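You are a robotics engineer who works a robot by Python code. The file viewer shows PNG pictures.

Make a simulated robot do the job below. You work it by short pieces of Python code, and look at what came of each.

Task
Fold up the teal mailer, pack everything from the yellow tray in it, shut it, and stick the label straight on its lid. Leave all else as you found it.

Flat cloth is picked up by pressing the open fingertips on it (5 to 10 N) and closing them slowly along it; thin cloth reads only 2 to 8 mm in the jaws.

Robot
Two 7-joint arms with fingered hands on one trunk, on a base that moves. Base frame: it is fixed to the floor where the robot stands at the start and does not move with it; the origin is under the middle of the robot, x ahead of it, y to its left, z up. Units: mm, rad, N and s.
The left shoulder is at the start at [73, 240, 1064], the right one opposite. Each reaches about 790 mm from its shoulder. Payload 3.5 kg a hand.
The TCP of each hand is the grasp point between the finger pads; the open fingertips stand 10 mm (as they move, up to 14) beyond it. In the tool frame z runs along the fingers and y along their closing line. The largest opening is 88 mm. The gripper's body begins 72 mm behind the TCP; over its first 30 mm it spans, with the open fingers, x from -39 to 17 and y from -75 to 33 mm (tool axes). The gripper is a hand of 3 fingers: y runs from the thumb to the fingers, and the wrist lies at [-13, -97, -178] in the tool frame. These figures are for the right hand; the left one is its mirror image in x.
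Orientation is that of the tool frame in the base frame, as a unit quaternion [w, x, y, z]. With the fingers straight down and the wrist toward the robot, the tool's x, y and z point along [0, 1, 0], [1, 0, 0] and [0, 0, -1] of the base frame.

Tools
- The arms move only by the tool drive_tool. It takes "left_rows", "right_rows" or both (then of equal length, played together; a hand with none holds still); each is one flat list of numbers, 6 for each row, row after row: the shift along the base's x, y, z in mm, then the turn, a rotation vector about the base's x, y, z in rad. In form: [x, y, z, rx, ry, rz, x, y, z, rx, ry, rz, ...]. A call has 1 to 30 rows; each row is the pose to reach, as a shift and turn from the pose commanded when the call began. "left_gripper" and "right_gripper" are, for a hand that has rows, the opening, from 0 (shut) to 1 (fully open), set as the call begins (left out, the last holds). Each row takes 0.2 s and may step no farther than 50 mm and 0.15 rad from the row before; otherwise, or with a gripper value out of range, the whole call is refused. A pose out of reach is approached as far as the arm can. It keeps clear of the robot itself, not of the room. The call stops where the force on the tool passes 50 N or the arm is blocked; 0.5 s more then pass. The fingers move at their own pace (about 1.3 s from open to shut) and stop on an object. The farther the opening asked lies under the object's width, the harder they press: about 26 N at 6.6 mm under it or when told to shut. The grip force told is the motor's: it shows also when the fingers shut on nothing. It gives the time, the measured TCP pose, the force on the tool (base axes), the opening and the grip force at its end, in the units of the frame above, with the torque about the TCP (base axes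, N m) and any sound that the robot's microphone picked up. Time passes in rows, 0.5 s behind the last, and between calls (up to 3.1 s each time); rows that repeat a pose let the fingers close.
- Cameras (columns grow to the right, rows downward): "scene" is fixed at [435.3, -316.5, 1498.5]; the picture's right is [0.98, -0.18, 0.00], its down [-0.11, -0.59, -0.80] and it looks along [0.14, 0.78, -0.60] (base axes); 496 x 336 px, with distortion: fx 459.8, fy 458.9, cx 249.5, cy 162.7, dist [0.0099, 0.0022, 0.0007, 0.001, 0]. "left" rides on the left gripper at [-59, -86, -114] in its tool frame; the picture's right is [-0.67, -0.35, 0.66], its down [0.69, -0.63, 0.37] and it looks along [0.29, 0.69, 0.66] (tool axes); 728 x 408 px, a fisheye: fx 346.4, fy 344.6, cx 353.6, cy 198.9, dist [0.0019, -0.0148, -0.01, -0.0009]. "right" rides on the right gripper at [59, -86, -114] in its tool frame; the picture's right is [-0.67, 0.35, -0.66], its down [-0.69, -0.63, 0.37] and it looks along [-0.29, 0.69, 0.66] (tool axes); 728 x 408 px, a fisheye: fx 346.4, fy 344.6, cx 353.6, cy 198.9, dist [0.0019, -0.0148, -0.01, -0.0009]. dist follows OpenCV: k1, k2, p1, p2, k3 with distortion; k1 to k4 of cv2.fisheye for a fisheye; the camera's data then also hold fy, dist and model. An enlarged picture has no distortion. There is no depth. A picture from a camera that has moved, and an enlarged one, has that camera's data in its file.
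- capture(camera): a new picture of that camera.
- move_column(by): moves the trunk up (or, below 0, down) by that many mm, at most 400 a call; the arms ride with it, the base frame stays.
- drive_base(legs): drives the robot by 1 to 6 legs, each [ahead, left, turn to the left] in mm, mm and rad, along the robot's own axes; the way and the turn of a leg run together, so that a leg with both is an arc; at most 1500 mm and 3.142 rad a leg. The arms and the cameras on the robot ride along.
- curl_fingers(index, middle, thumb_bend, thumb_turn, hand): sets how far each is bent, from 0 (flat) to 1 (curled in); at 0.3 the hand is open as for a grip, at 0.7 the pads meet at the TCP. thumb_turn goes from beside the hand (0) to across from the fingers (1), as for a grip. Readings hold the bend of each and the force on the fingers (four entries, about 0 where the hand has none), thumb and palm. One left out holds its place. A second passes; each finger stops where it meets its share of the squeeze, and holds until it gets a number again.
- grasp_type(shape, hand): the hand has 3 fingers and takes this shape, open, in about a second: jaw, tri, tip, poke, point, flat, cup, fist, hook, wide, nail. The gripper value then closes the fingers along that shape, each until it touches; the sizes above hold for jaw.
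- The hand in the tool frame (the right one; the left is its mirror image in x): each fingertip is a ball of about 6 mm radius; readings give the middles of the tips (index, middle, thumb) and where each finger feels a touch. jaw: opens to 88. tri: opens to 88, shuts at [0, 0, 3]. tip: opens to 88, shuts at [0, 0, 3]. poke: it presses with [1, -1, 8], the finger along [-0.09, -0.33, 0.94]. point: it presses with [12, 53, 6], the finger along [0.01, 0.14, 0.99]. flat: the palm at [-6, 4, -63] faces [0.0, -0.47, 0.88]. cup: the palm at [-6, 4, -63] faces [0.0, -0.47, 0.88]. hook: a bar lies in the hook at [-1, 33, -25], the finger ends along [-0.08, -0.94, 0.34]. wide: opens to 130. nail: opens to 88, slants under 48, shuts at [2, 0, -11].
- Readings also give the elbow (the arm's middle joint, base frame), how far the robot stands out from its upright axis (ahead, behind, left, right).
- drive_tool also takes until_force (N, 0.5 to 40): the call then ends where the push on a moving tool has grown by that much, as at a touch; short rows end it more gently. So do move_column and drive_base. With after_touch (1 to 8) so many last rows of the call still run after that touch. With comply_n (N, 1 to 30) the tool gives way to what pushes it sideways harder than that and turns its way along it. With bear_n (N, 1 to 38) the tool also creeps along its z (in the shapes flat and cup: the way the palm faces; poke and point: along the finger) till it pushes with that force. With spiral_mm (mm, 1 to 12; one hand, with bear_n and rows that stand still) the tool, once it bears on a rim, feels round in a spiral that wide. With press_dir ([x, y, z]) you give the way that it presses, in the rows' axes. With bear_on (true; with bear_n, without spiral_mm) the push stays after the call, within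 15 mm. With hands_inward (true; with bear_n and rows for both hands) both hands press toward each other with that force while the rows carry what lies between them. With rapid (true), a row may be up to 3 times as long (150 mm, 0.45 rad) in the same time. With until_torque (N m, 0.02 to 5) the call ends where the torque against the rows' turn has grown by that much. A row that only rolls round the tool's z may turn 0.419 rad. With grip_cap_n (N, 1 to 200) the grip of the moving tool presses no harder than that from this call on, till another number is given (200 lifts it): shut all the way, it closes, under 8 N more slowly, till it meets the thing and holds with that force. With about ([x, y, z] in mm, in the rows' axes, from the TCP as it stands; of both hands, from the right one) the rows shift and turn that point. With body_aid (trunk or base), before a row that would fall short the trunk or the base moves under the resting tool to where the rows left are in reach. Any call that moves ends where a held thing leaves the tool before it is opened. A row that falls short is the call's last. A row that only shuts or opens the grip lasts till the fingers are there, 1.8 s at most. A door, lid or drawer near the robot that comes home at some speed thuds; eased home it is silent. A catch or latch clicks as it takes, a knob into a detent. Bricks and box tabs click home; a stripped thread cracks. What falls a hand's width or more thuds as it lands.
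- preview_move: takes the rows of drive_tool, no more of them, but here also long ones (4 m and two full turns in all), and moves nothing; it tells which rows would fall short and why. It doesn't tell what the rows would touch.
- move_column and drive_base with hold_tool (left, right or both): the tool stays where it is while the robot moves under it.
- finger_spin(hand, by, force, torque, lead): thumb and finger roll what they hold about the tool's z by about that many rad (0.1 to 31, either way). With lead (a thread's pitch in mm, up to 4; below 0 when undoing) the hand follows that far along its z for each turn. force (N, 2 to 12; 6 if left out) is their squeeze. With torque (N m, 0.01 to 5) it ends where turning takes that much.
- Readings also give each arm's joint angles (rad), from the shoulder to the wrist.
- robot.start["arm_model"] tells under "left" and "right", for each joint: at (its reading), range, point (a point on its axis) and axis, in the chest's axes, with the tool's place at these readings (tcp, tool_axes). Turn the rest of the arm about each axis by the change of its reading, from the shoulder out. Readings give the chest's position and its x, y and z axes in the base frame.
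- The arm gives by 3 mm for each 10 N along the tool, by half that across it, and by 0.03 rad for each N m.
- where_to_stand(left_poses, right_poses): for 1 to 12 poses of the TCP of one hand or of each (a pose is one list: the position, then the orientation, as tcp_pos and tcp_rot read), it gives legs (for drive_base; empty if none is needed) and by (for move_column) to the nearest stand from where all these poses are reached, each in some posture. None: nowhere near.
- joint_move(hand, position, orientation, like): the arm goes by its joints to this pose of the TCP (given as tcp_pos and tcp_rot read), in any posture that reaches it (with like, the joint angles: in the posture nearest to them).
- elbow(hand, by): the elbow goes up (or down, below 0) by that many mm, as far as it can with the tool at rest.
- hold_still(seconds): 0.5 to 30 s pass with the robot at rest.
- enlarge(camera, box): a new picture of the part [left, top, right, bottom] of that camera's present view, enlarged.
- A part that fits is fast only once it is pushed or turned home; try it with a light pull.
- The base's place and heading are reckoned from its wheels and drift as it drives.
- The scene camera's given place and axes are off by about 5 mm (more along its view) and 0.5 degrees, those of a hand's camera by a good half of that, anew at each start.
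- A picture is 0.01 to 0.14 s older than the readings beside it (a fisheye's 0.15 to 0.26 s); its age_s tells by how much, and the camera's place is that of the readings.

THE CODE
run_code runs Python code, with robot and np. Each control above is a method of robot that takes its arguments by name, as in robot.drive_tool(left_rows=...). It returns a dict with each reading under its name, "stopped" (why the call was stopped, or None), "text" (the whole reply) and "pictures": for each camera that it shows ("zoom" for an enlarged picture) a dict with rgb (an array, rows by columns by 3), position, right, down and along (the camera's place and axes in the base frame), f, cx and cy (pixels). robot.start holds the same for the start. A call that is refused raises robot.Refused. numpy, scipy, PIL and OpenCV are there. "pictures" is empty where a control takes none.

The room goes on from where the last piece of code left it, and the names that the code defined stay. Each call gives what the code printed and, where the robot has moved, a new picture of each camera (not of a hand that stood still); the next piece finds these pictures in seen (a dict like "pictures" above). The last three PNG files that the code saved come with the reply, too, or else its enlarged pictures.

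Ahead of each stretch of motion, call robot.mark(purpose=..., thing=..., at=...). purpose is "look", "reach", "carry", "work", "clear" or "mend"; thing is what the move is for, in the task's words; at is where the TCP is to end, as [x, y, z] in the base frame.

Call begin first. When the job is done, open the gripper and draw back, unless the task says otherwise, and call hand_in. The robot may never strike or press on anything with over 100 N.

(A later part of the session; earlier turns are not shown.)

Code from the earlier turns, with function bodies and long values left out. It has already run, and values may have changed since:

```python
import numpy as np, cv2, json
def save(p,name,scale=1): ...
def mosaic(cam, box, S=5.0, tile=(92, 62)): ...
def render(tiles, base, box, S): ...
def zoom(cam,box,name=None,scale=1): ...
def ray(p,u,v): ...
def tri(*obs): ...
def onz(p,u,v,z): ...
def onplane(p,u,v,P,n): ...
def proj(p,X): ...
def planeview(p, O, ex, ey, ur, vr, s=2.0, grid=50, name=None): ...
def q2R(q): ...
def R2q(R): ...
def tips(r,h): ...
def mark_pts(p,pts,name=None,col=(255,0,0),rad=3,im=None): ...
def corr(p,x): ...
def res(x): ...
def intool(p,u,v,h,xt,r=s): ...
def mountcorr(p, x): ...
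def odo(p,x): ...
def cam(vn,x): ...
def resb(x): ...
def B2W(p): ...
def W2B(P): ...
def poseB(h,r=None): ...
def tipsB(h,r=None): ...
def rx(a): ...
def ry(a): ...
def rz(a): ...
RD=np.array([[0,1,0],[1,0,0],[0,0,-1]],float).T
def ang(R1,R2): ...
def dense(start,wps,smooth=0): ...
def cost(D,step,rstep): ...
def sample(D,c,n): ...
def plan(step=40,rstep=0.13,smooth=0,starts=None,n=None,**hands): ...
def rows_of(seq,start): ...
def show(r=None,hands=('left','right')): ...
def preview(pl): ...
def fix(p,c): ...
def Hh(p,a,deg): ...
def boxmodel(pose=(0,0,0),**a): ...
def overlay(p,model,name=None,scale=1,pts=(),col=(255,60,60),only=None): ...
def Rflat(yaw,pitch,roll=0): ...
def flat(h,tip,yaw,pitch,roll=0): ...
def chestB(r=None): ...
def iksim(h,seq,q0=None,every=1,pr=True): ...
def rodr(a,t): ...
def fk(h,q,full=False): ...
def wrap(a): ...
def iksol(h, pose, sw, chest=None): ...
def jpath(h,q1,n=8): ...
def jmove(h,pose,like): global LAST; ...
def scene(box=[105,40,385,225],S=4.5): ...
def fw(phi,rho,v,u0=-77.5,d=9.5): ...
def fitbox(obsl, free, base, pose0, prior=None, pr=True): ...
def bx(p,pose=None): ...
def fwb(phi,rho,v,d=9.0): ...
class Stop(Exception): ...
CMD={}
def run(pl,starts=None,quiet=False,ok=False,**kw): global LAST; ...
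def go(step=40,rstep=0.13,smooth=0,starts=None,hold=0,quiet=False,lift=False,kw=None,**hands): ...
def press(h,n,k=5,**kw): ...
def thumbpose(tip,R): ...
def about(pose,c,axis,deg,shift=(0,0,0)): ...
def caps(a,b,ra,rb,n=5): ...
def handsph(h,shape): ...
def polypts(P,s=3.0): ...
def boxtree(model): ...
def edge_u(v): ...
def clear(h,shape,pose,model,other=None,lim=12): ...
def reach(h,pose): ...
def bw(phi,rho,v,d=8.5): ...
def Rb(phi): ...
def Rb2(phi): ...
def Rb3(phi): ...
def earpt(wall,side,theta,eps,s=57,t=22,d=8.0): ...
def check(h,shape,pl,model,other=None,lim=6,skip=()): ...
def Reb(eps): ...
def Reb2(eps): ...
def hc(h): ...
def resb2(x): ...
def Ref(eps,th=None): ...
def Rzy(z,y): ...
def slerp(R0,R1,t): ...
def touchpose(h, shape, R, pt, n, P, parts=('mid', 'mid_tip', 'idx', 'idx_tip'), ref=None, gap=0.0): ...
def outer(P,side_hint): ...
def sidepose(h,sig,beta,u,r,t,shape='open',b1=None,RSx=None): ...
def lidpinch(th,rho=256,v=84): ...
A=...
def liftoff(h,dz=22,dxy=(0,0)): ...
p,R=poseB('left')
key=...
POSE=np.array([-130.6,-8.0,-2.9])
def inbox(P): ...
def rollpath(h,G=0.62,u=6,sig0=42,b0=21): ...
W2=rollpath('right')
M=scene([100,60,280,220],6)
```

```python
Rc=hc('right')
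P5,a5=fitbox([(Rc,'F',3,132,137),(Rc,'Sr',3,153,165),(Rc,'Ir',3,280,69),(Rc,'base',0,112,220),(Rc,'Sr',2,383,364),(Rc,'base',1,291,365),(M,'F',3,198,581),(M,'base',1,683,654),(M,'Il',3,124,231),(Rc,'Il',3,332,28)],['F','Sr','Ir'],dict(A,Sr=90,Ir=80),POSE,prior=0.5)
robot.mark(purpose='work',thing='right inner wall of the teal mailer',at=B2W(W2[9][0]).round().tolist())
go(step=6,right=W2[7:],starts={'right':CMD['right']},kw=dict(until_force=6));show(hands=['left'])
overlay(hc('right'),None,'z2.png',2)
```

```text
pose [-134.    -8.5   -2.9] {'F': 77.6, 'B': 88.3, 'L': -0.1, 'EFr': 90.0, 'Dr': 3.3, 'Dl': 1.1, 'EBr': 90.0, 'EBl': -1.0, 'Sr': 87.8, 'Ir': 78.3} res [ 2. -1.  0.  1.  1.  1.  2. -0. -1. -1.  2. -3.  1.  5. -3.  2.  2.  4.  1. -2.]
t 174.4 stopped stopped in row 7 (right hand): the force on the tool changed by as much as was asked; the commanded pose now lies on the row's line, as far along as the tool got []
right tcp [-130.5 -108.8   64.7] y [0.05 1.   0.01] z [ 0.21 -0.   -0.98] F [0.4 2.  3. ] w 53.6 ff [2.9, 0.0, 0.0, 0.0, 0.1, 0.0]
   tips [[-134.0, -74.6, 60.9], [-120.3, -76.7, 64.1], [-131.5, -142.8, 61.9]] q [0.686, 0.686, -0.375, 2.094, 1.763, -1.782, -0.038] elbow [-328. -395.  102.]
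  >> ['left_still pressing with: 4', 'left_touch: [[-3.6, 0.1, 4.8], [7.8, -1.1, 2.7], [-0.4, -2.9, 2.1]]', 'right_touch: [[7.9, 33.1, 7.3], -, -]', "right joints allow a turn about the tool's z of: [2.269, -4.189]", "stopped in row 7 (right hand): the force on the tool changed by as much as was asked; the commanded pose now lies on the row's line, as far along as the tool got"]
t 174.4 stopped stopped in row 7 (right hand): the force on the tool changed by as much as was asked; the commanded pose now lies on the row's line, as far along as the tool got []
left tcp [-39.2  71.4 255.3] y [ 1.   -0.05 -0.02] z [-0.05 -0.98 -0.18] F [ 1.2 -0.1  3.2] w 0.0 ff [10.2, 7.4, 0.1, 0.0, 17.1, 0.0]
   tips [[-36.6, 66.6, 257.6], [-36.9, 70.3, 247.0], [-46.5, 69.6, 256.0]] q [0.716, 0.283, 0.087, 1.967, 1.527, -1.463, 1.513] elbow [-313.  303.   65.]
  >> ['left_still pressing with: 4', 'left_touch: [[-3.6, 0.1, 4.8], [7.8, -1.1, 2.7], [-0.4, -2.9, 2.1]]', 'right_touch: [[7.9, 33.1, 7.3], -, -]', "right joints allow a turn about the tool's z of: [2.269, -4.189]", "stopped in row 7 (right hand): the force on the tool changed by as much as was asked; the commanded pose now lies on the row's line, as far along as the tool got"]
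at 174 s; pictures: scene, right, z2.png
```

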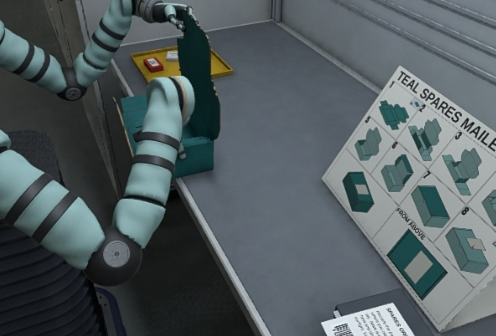

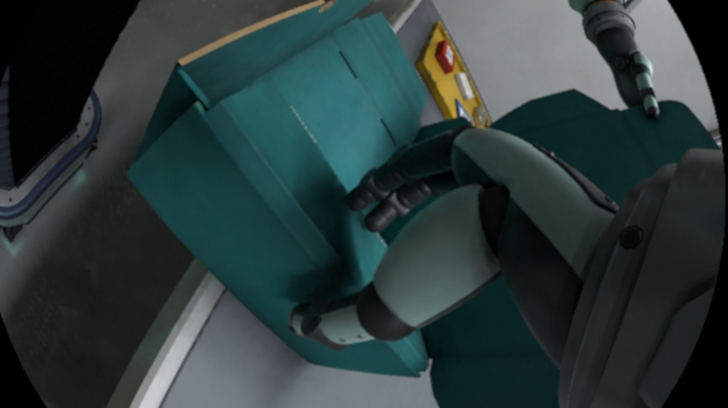

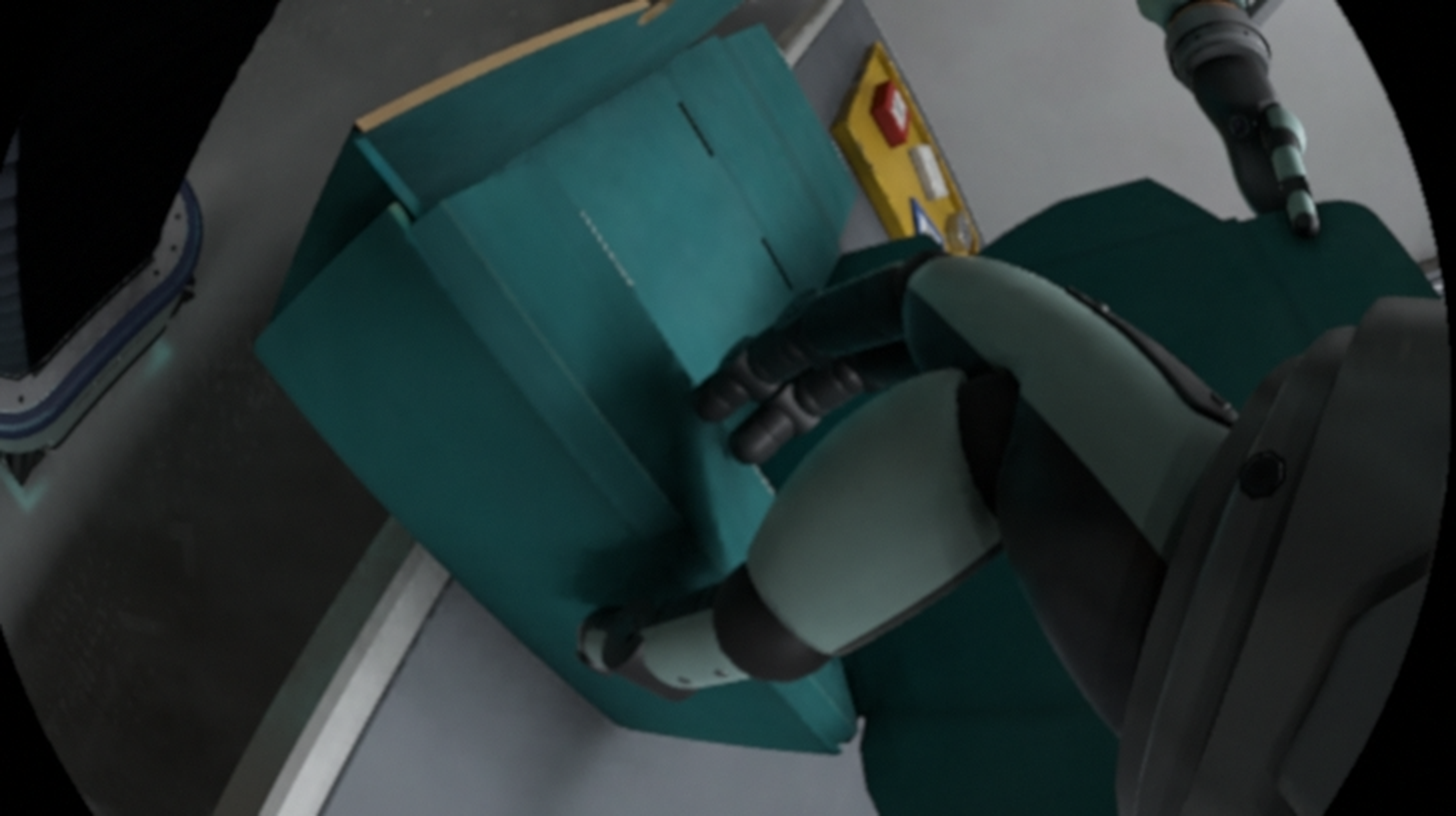

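```python
Rc=hc('right')
P5,a5=fitbox([(Rc,'F',3,180,67),(Rc,'Sr',3,196,102),(Rc,'Ir',3,268,74),(Rc,'base',0,128,175),(Rc,'Sr',2,420,376),(Rc,'base',1,310,361),(Rc,'Il',3,380,13),(Rc,'Ir',0,219,100)],['F','Sr','Ir','I1r'],dict(A,Sr=90,Ir=120,I1r=60),[-134,-8.5,-2.9],prior=1.5)
z=fix(zoom('right',[150,40,270,140]),'right');save(z,'z1.png',1.3)
overlay(Rc,boxmodel(P5,**a5),'z2.png',2)
save(zoom('right',[370,320,460,400]),'z3.png')
```

```text
pose [-134.4   -8.2   -3.3] {'F': 78.7, 'B': 88.3, 'L': -0.1, 'EFr': 90.0, 'Dr': 3.3, 'Dl': 1.1, 'EBr': 90.0, 'EBl': -1.0, 'Sr': 89.1, 'Ir': 116.7, 'I1r': 50.2} res [-2.  1.  2. -1.  3.  5.  1. -3. -5. -5. -3. -1.  2. -0. -3.  4.]
at 174 s; pictures: z1.png, z2.png, z3.png
```

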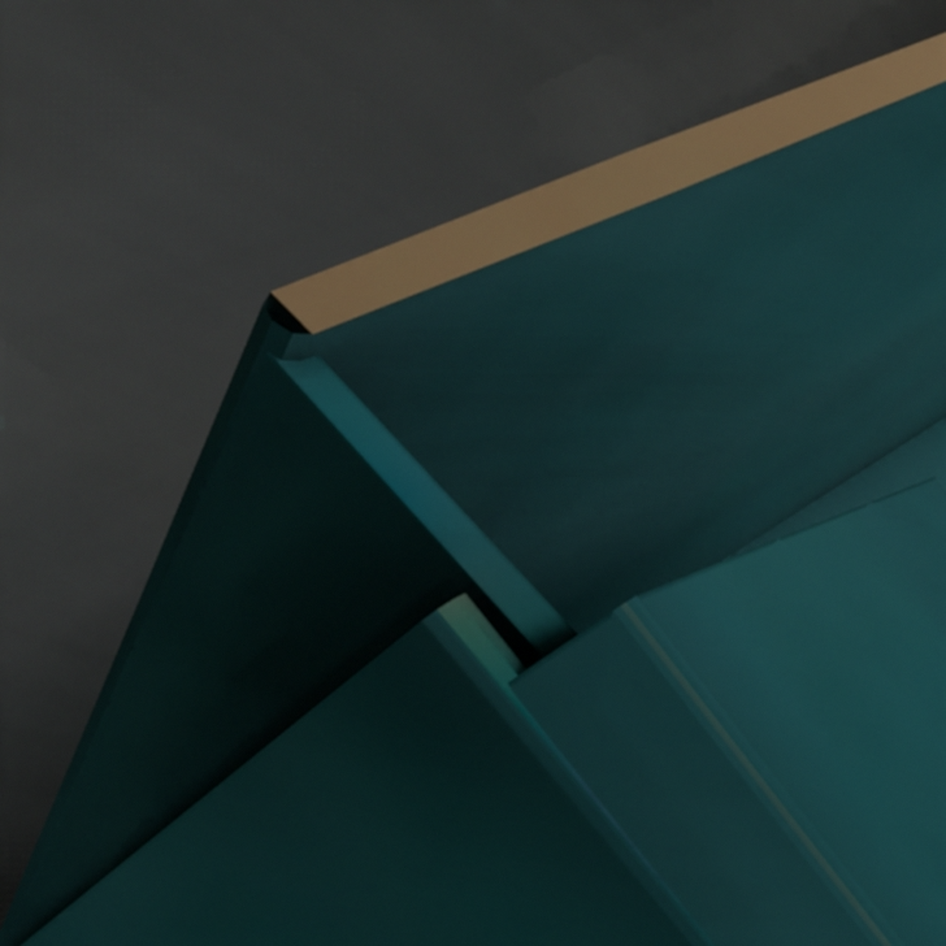

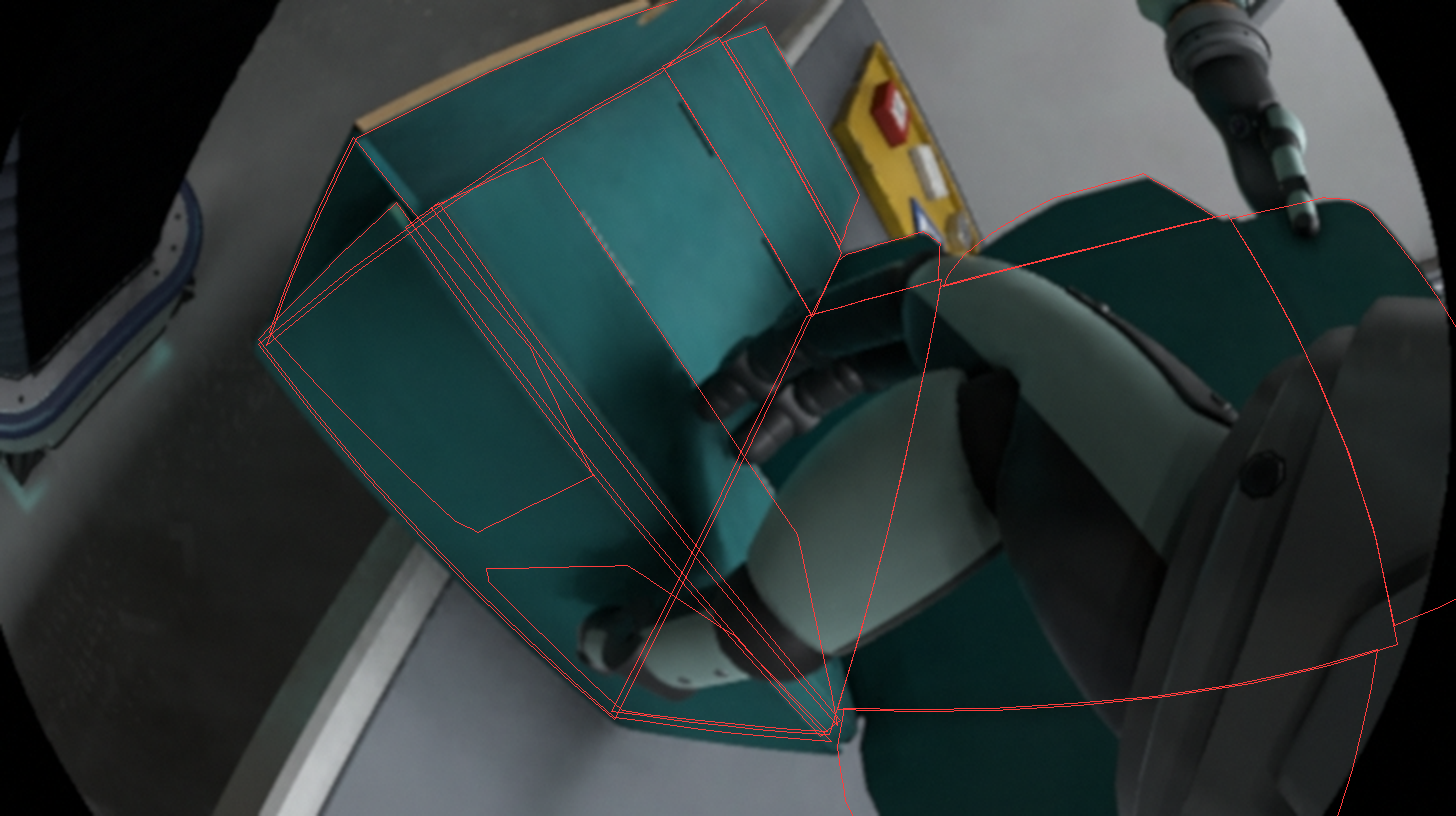

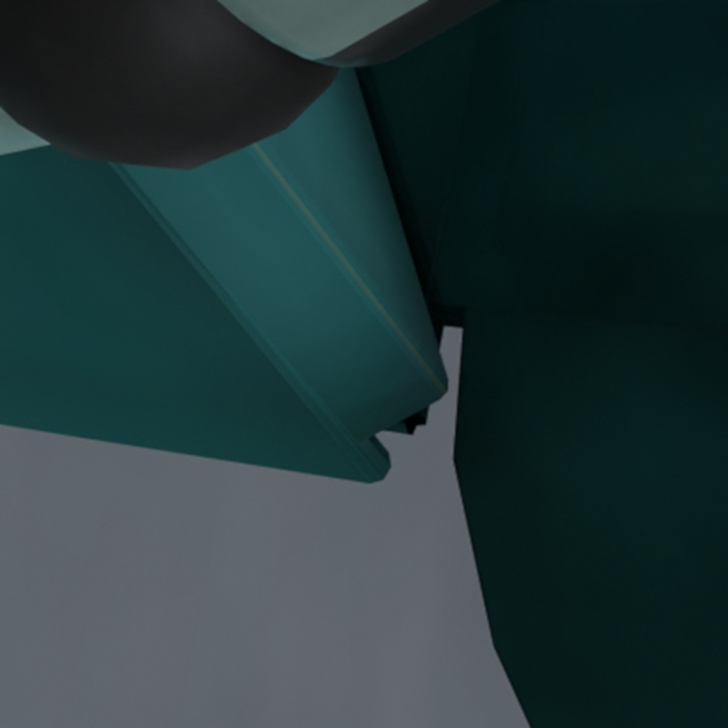

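```python
POSE=np.array([-134.2,-8.3,-3.1]);A.update(F=77.5,Sr=89,Ir=117,I1r=54,B=86)
p,R=poseB('left');RF=rz(POSE[2]-6)@ry(-4)@RD;THO=np.array([0,-50,1.])
def thL(tip): return (bx(tip)-RF@THO,RF)
wl=[(p-R[:,2]*30+[4,0,4],R),(p-R[:,2]*52+[-14,0,4],R),((-125,110,225),slerp(R,RF,0.45)),(thL((-112,22,130))[0],slerp(R,RF,0.95)),thL((-110,14,85)),thL((-106,12,60))]
pl=plan(step=36,smooth=20,left=wl);check('left','open',pl['left'],boxmodel(POSE,**A),(0.62,poseB('right')),lim=8);preview(pl)
robot.mark(purpose='clear',thing='lid of the teal mailer',at=B2W(wl[1][0]).round().tolist())
run({'left':[(p+[0,0,0.5],R)]*4},left_gripper=1.0)
robot.mark(purpose='reach',thing='front wall of the teal mailer',at=B2W(wl[-1][0]).round().tolist())
go(step=36,smooth=20,left=wl);show(hands=['right'])
M=scene([100,10,300,220],5);overlay(M,boxmodel(POSE,**dict(A,B=83)),'z1.png')
```

```text
left 13 308 ['th-F 2']
14 rows: every row is in reach
left fingertips at the last pose, as now bent (base frame): [[351.0, 595.0, 922.0], [350.0, 607.0, 923.0], [341.0, 598.0, 923.0]]
t 177.7 stopped None [('left_mean force', [0.18, 0.25, 0.08]), ('right_mean force', [0.34, 0.4, 2.02])]
left tcp [-40.   70.6 254.8] y [ 1.   -0.05 -0.03] z [-0.05 -0.98 -0.18] F [-0.1  0.2  0.7] w 85.7 ff [0.3, 0.0, 0.0, 0.0, 0.0, 0.1]
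   tips [[8.7, 65.6, 257.4], [9.4, 66.7, 243.8], [-89.8, 72.6, 255.1]] q [0.714, 0.283, 0.086, 1.969, 1.525, -1.464, 1.515] elbow [-311.  301.   64.]
  >> ['left_mean force: [0.18, 0.25, 0.08]', 'right_mean force: [0.34, 0.4, 2.02]', 'right_touch: [[6.7, 31.5, 8.2], -, -]', "left joints allow a turn about the tool's z of: [2.094, -1.745]"]
t 181.7 stopped None []
left tcp [-187.5    3.7   62.4] y [ 0.99 -0.16  0.07] z [ 0.06 -0.01 -1.  ] F [-0.4 -0.9 -0.6] w 85.7 ff [0.0, 0.0, 0.1, 0.0, 0.0, 0.0]
   tips [[-140.0, -8.2, 63.8], [-136.8, 5.0, 62.6], [-236.5, 12.3, 58.5]] q [1.154, 0.497, -1.136, 2.295, 1.4, -2.435, 2.438] elbow [-231.  306.  161.]
  >> ['right_touch: [[6.7, 31.9, 7.7], -, -]', "left joints allow a turn about the tool's z of: [5.76, -0.175]"]
t 181.7 stopped None []
right tcp [-130.3 -108.9   64.4] y [0.06 1.   0.  ] z [ 0.21 -0.01 -0.98] F [0.5 0.2 0.9] w 53.1 ff [1.3, 0.0, 0.0, 0.1, 0.0, 0.1]
   tips [[-132.5, -74.9, 61.0], [-119.7, -76.9, 63.6], [-131.7, -142.8, 61.8]] q [0.688, 0.686, -0.382, 2.094, 1.756, -1.784, -0.023] elbow [-327. -395.  104.]
  >> ['right_touch: [[6.7, 31.9, 7.7], -, -]', "left joints allow a turn about the tool's z of: [5.76, -0.175]"]
at 182 s; pictures: scene, left, z1.png
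```

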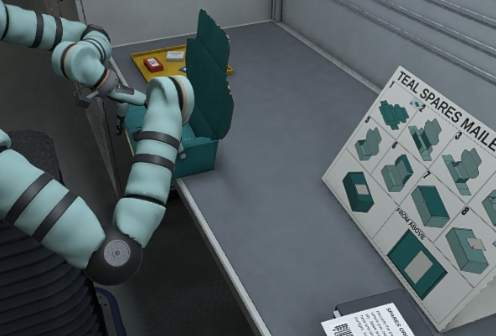

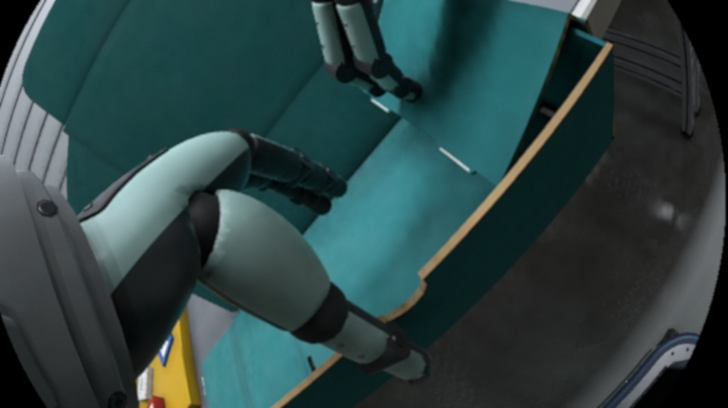

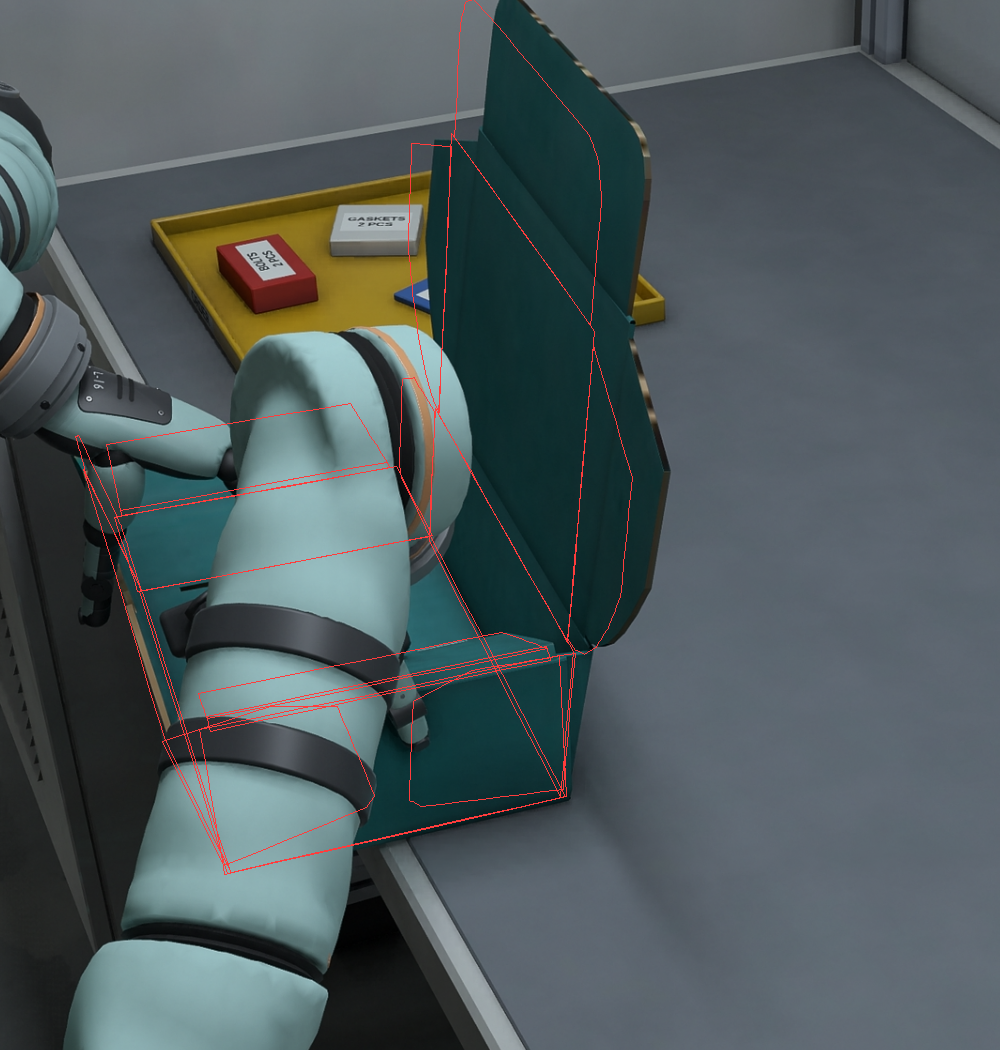

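```python
p,R=poseB('left')
robot.mark(purpose='work',thing='front wall of the teal mailer',at=B2W(p+[14,-0.7,0]).round().tolist())
go(step=4,left=[(p+[14,-0.7,0],R)],hold=2);show(hands=['right'])
M=scene([100,10,300,220],5);Lc=hc('left');Rc=hc('right')
overlay(Lc,boxmodel(POSE,**dict(A,B=77,F=89)),'z1.png',2);overlay(Rc,boxmodel(POSE,**dict(A,B=77,F=89)),'z2.png',2)
```

```text
t 183.1 stopped None [('left_mean force', [-0.61, 0.1, -0.07]), ('right_mean force', [0.39, 0.48, 1.79])]
left tcp [-174.1    1.6   65.1] y [ 0.99 -0.16  0.07] z [ 0.06 -0.01 -1.  ] F [ 0.1 -0.  -0.4] w 79.5 ff [0.0, 0.0, 0.1, 0.0, 0.1, 0.0]
   tips [[-126.5, -10.3, 66.5], [-123.3, 2.9, 65.3], [-223.5, 8.7, 60.3]] q [1.155, 0.497, -1.112, 2.255, 1.368, -2.384, 2.365] elbow [-232.  304.  169.]
  >> ['left_mean force: [-0.61, 0.1, -0.07]', 'right_mean force: [0.39, 0.48, 1.79]', 'right_touch: [[5.8, 31.6, 7.9], -, -]', "left joints allow a turn about the tool's z of: [5.76, -0.349]"]
t 183.1 stopped None [('left_mean force', [-0.61, 0.1, -0.07]), ('right_mean force', [0.39, 0.48, 1.79])]
right tcp [-130.3 -109.1   64.4] y [0.05 1.   0.  ] z [ 0.21 -0.01 -0.98] F [0.4 0.1 1.3] w 53.3 ff [1.3, 0.0, 0.0, 0.0, 0.1, 0.1]
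   tips [[-132.8, -76.2, 60.3], [-119.8, -77.1, 63.6], [-131.6, -143.0, 61.8]] q [0.688, 0.686, -0.382, 2.094, 1.756, -1.784, -0.024] elbow [-327. -395.  104.]
  >> ['left_mean force: [-0.61, 0.1, -0.07]', 'right_mean force: [0.39, 0.48, 1.79]', 'right_touch: [[5.8, 31.6, 7.9], -, -]', "left joints allow a turn about the tool's z of: [5.76, -0.349]"]
at 184 s; pictures: scene, left, z1.png, z2.png
```

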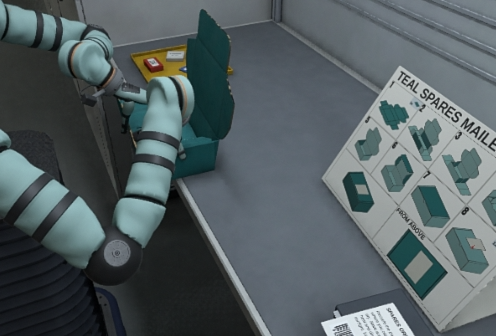

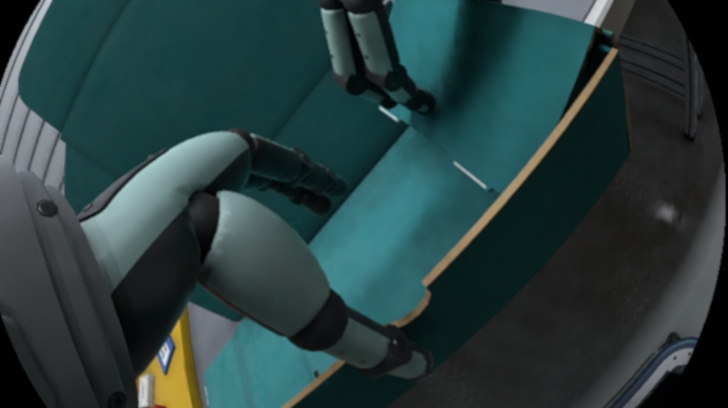

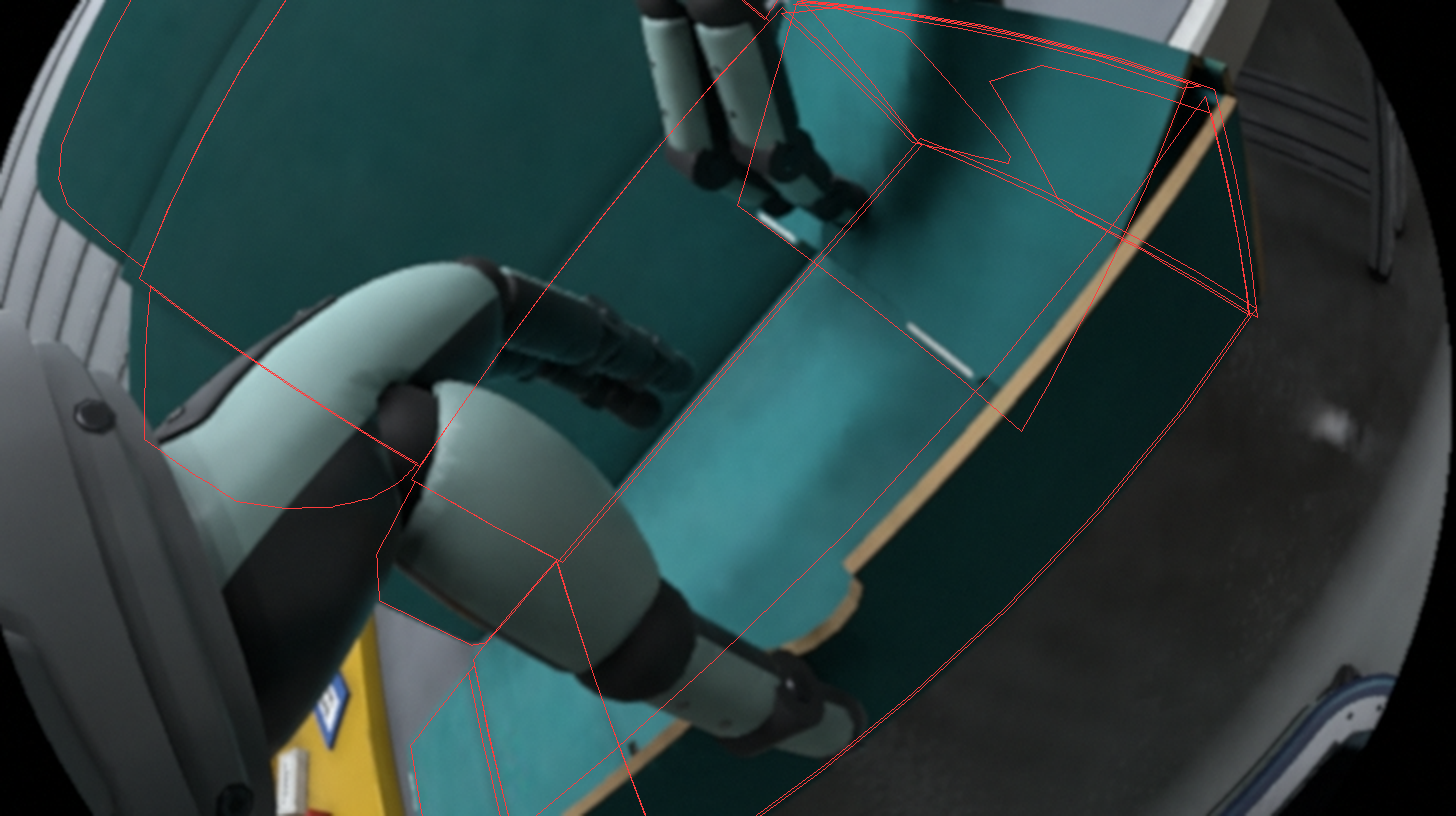

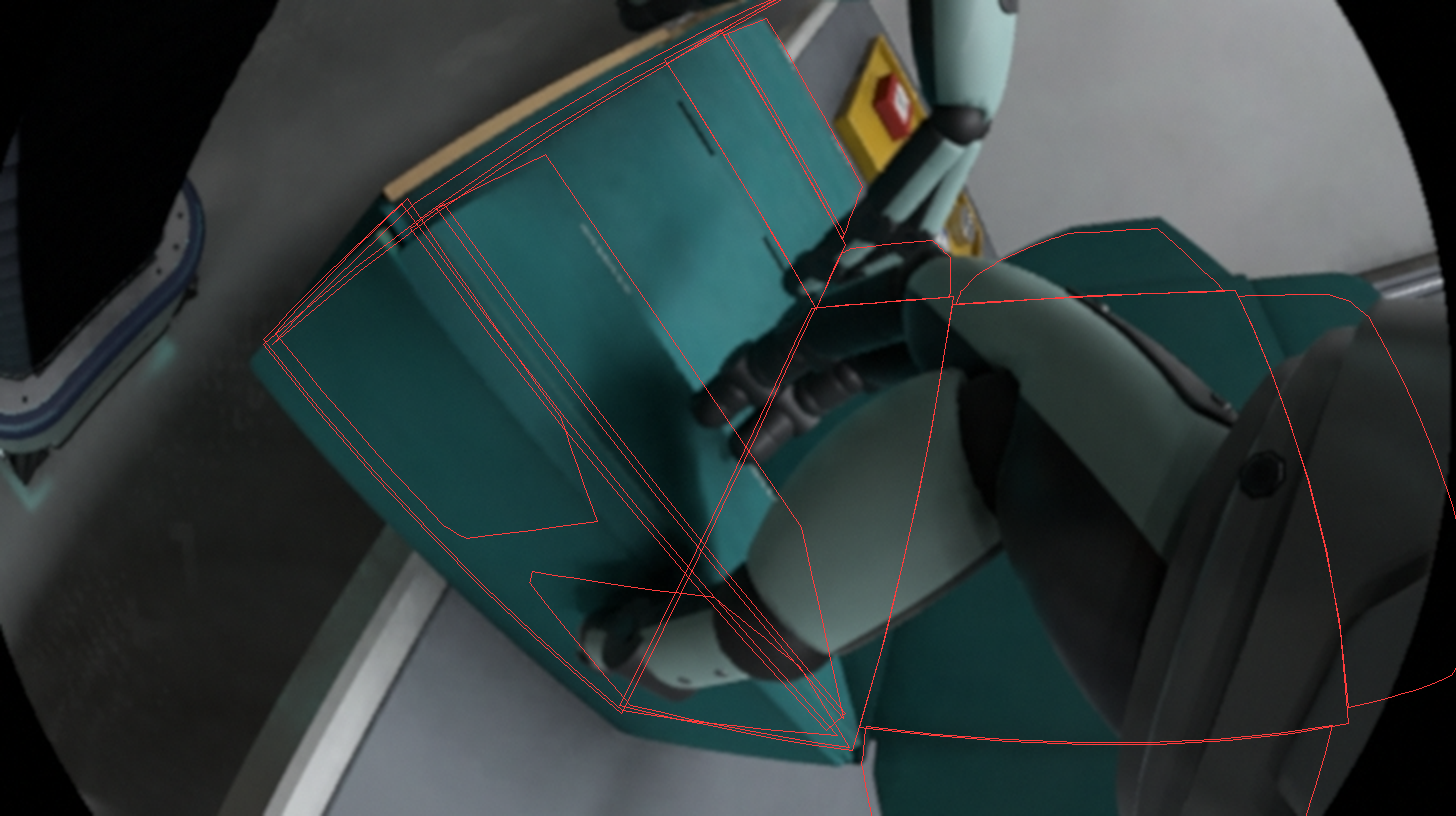

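```python
print(POSE,A)
show()
```

```text
[-134.2   -8.3   -3.1] {'F': 77.5, 'B': 86, 'L': np.float64(-0.10523826462043155), 'EFr': 90, 'Dr': np.float64(3.343010474384282), 'Dl': np.float64(1.0822083183160291), 'EBr': 90, 'EBl': np.float64(-1.0154782676176288), 'Sr': 89, 'Ir': 117, 'I1r': 54}
t 183.1 stopped None [('left_mean force', [-0.61, 0.1, -0.07]), ('right_mean force', [0.39, 0.48, 1.79])]
left tcp [-174.1    1.6   65.1] y [ 0.99 -0.16  0.07] z [ 0.06 -0.01 -1.  ] F [ 0.1 -0.  -0.4] w 79.5 ff [0.0, 0.0, 0.1, 0.0, 0.1, 0.0]
   tips [[-126.5, -10.3, 66.5], [-123.3, 2.9, 65.3], [-223.5, 8.7, 60.3]] q [1.155, 0.497, -1.112, 2.255, 1.368, -2.384, 2.365] elbow [-232.  304.  169.]
right tcp [-130.3 -109.1   64.4] y [0.05 1.   0.  ] z [ 0.21 -0.01 -0.98] F [0.4 0.1 1.3] w 53.3 ff [1.3, 0.0, 0.0, 0.0, 0.1, 0.1]
   tips [[-132.8, -76.2, 60.3], [-119.8, -77.1, 63.6], [-131.6, -143.0, 61.8]] q [0.688, 0.686, -0.382, 2.094, 1.756, -1.784, -0.024] elbow [-327. -395.  104.]
  >> ['left_mean force: [-0.61, 0.1, -0.07]', 'right_mean force: [0.39, 0.48, 1.79]', 'right_touch: [[5.8, 31.6, 7.9], -, -]', "left joints allow a turn about the tool's z of: [5.76, -0.349]"]
at 184 s; pictures: none, as the robot has not moved
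```

```python
S=scene();save(S,'s.png')
L=hc('left');Rr=hc('right');save(L,'l.png',1.6);save(Rr,'r.png',1.6)
```

```text
at 184 s; pictures: s.png, l.png, r.png
```

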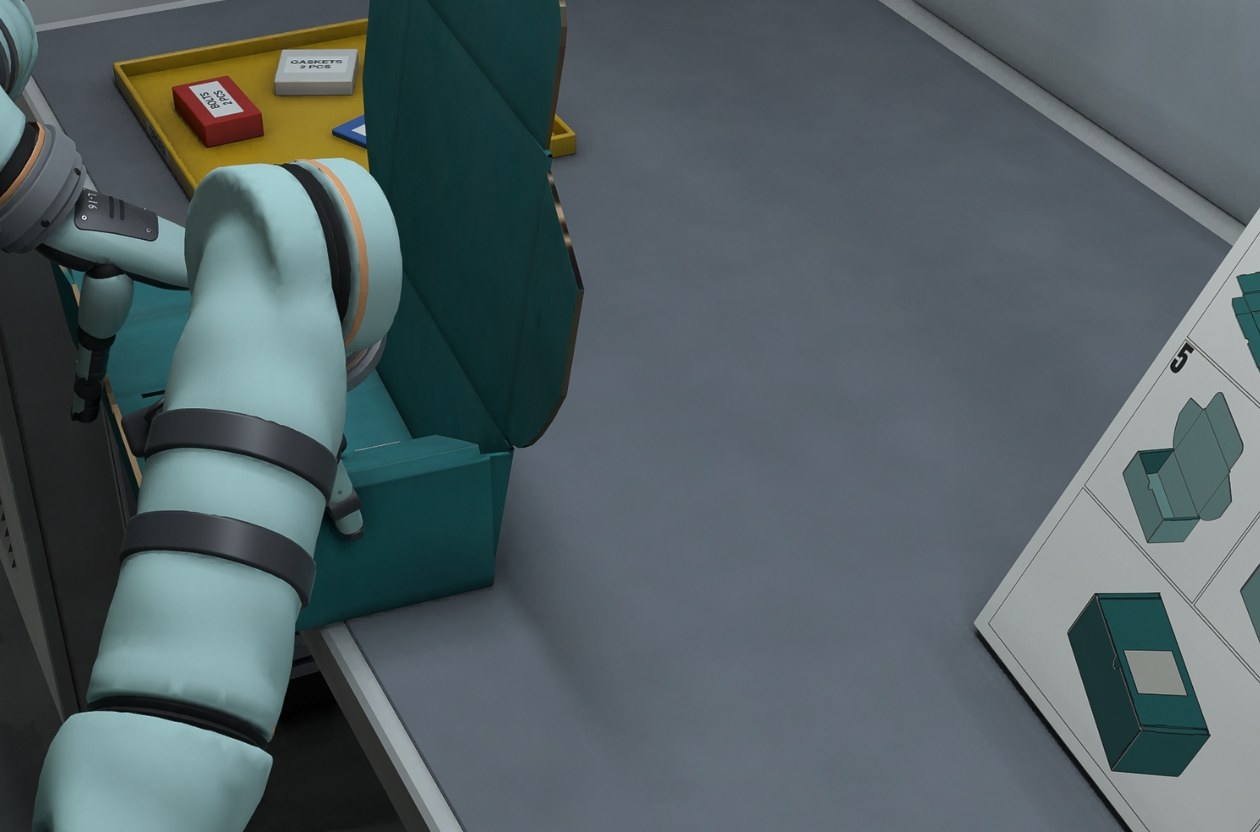

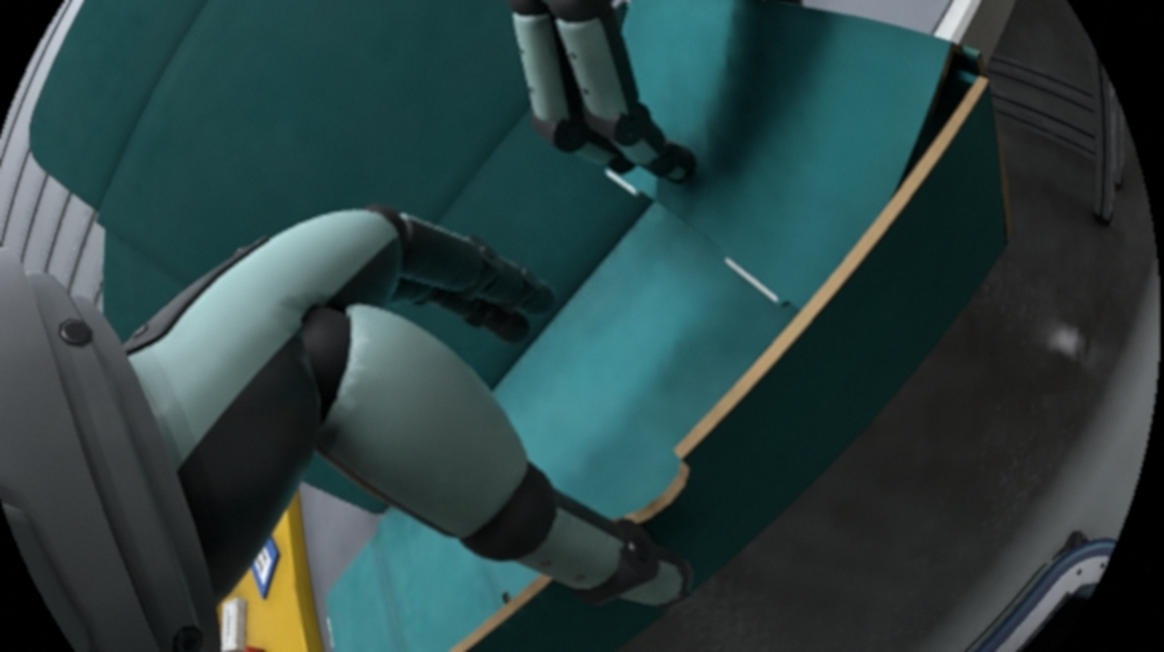

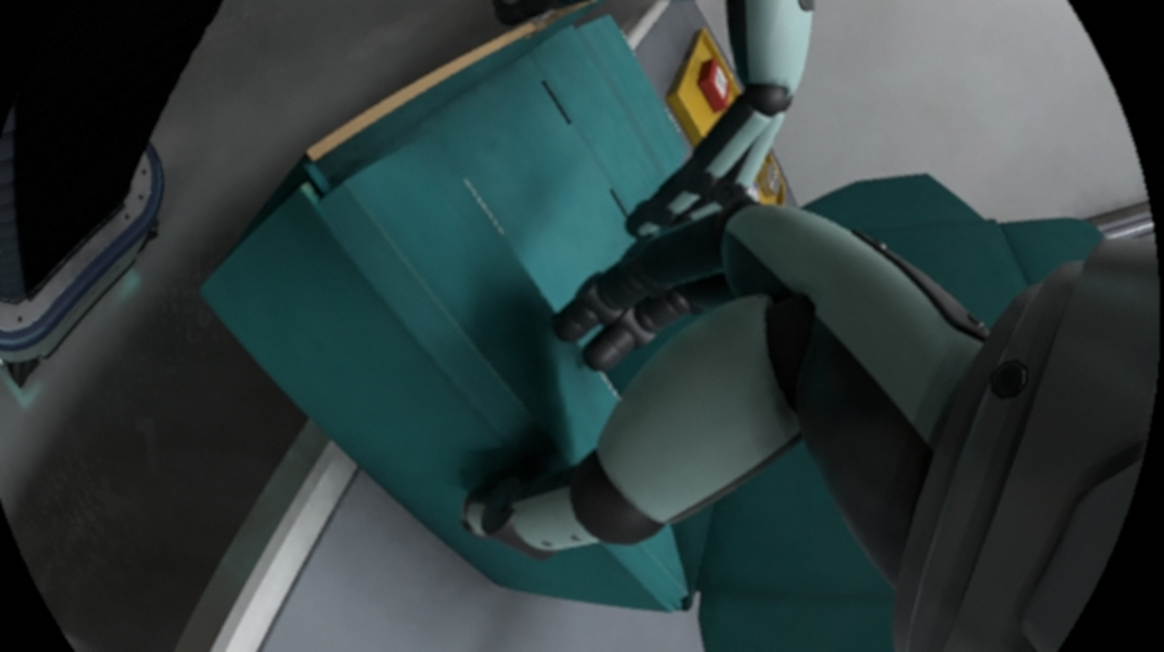

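```python
z1=fix(zoom('right',[150,60,270,160]),'right');save(z1,'z1.png')
z2=fix(zoom('right',[370,310,490,405]),'right');save(z2,'z2.png')
z3=fix(zoom('left',[520,0,660,140]),'left');save(z3,'z3.png')
print(z1['rgb'].shape,z2['rgb'].shape,z3['rgb'].shape)
```

```text
(728, 728, 3) (728, 728, 3) (728, 728, 3)
at 184 s; pictures: z1.png, z2.png, z3.png
```

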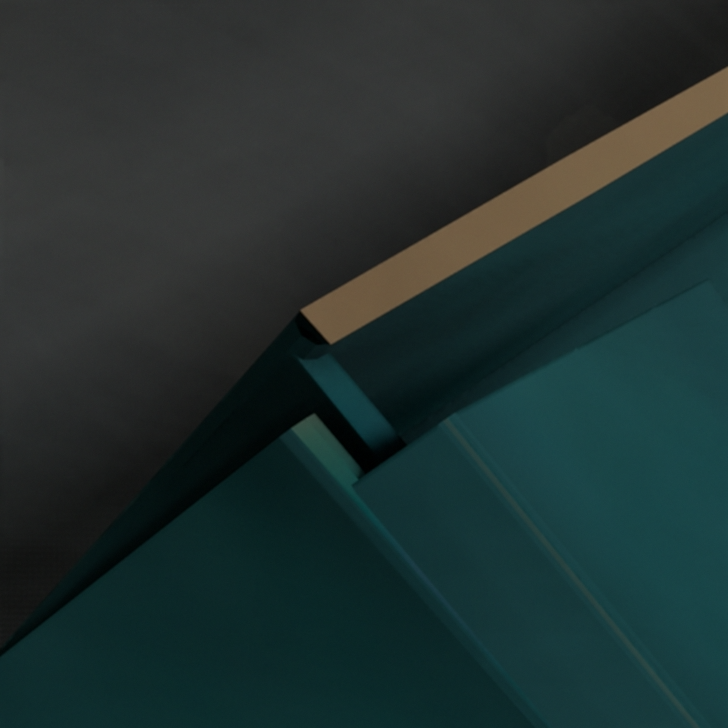

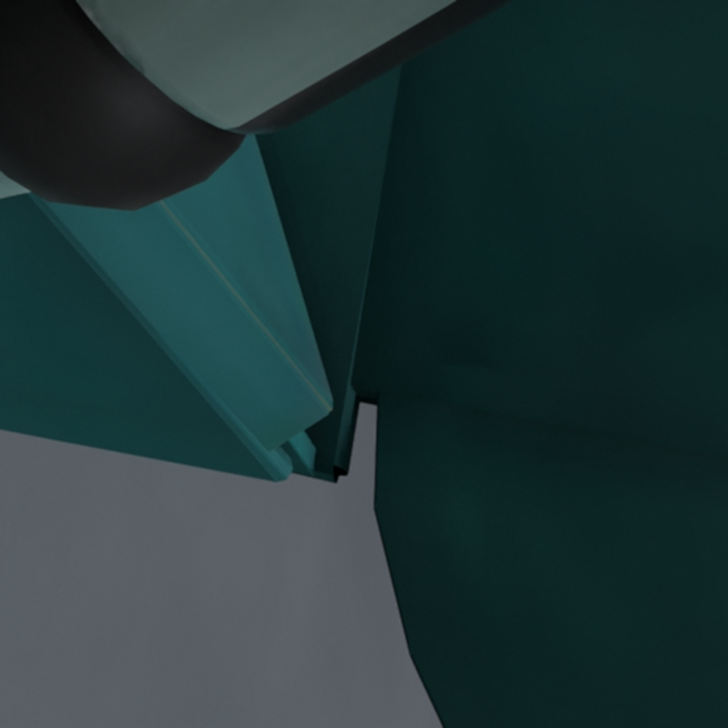

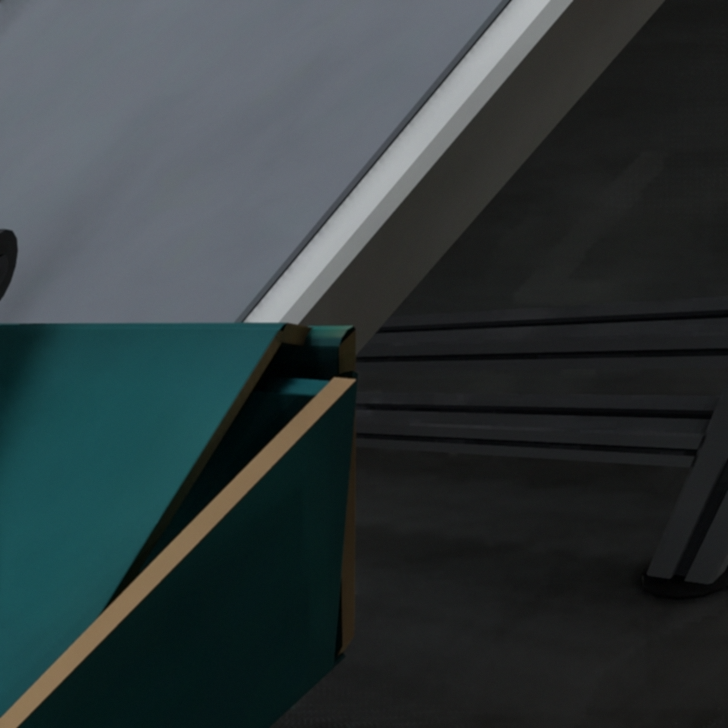

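```python
def U(x,y,s): return ((x+0.5)/s-0.5,(y+0.5)/s-0.5)
obs=[(S,'Sr',1,494,585),(S,'Sr',2,491,457),(S,'B',3,513,449),
     (Rr,'Sr',0,*U(202,291,1.6)),(Rr,'Sr',1,*U(502,585,1.6)),(z1,'Sr',3,302,424),(z1,'F',3,316,327),(z2,'Sr',2,285,476),(z2,'B',3,341,476),
     (z3,'Sr',3,348,335),(z3,'F',3,345,379),(z3,'Sr',0,347,648)]
A2=dict(A);A2.update(F=86,B=77,Sr=85)
po,A2=fitbox(obs,['F','B','Sr'],A2,POSE)
m=boxmodel(po,**A2)
overlay(S,m,'s.png');overlay(L,m,'l.png',1.6);overlay(Rr,m,'r.png',1.6)
print([ (inbox(p[0]).round(1)) for p in W2])
```

```text
pose [-132.3  -11.3   -3. ] {'F': 84.8, 'B': 75.1, 'L': -0.1, 'EFr': 90.0, 'Dr': 3.3, 'Dl': 1.1, 'EBr': 90.0, 'EBl': -1.0, 'Sr': 86.1, 'Ir': 117.0, 'I1r': 54.0} res [ -1.  -1.  -2.   4.   8.   4.   4.  -5.  -2.  -5.  -2.  10.  -2.  -2. -26. -15. -21.   5. -10.  -8.  -5.  -9. -15.  11.]
[array([ -22., -223.,   96.]), array([ -20.8, -200.6,  114. ]), array([ -18.2, -165.6,  127.1]), array([ -14. , -130.6,  127.7]), array([  -8.4, -113.7,  118.4]), array([  -0.6, -103.8,  109.1]), array([   5.2, -101.2,   98. ]), array([   7.4, -100.8,   85.4]), array([   7.4, -100.8,   71.2]), array([   7.4, -100.8,   56.6])]
at 184 s; pictures: s.png, l.png, r.png
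```

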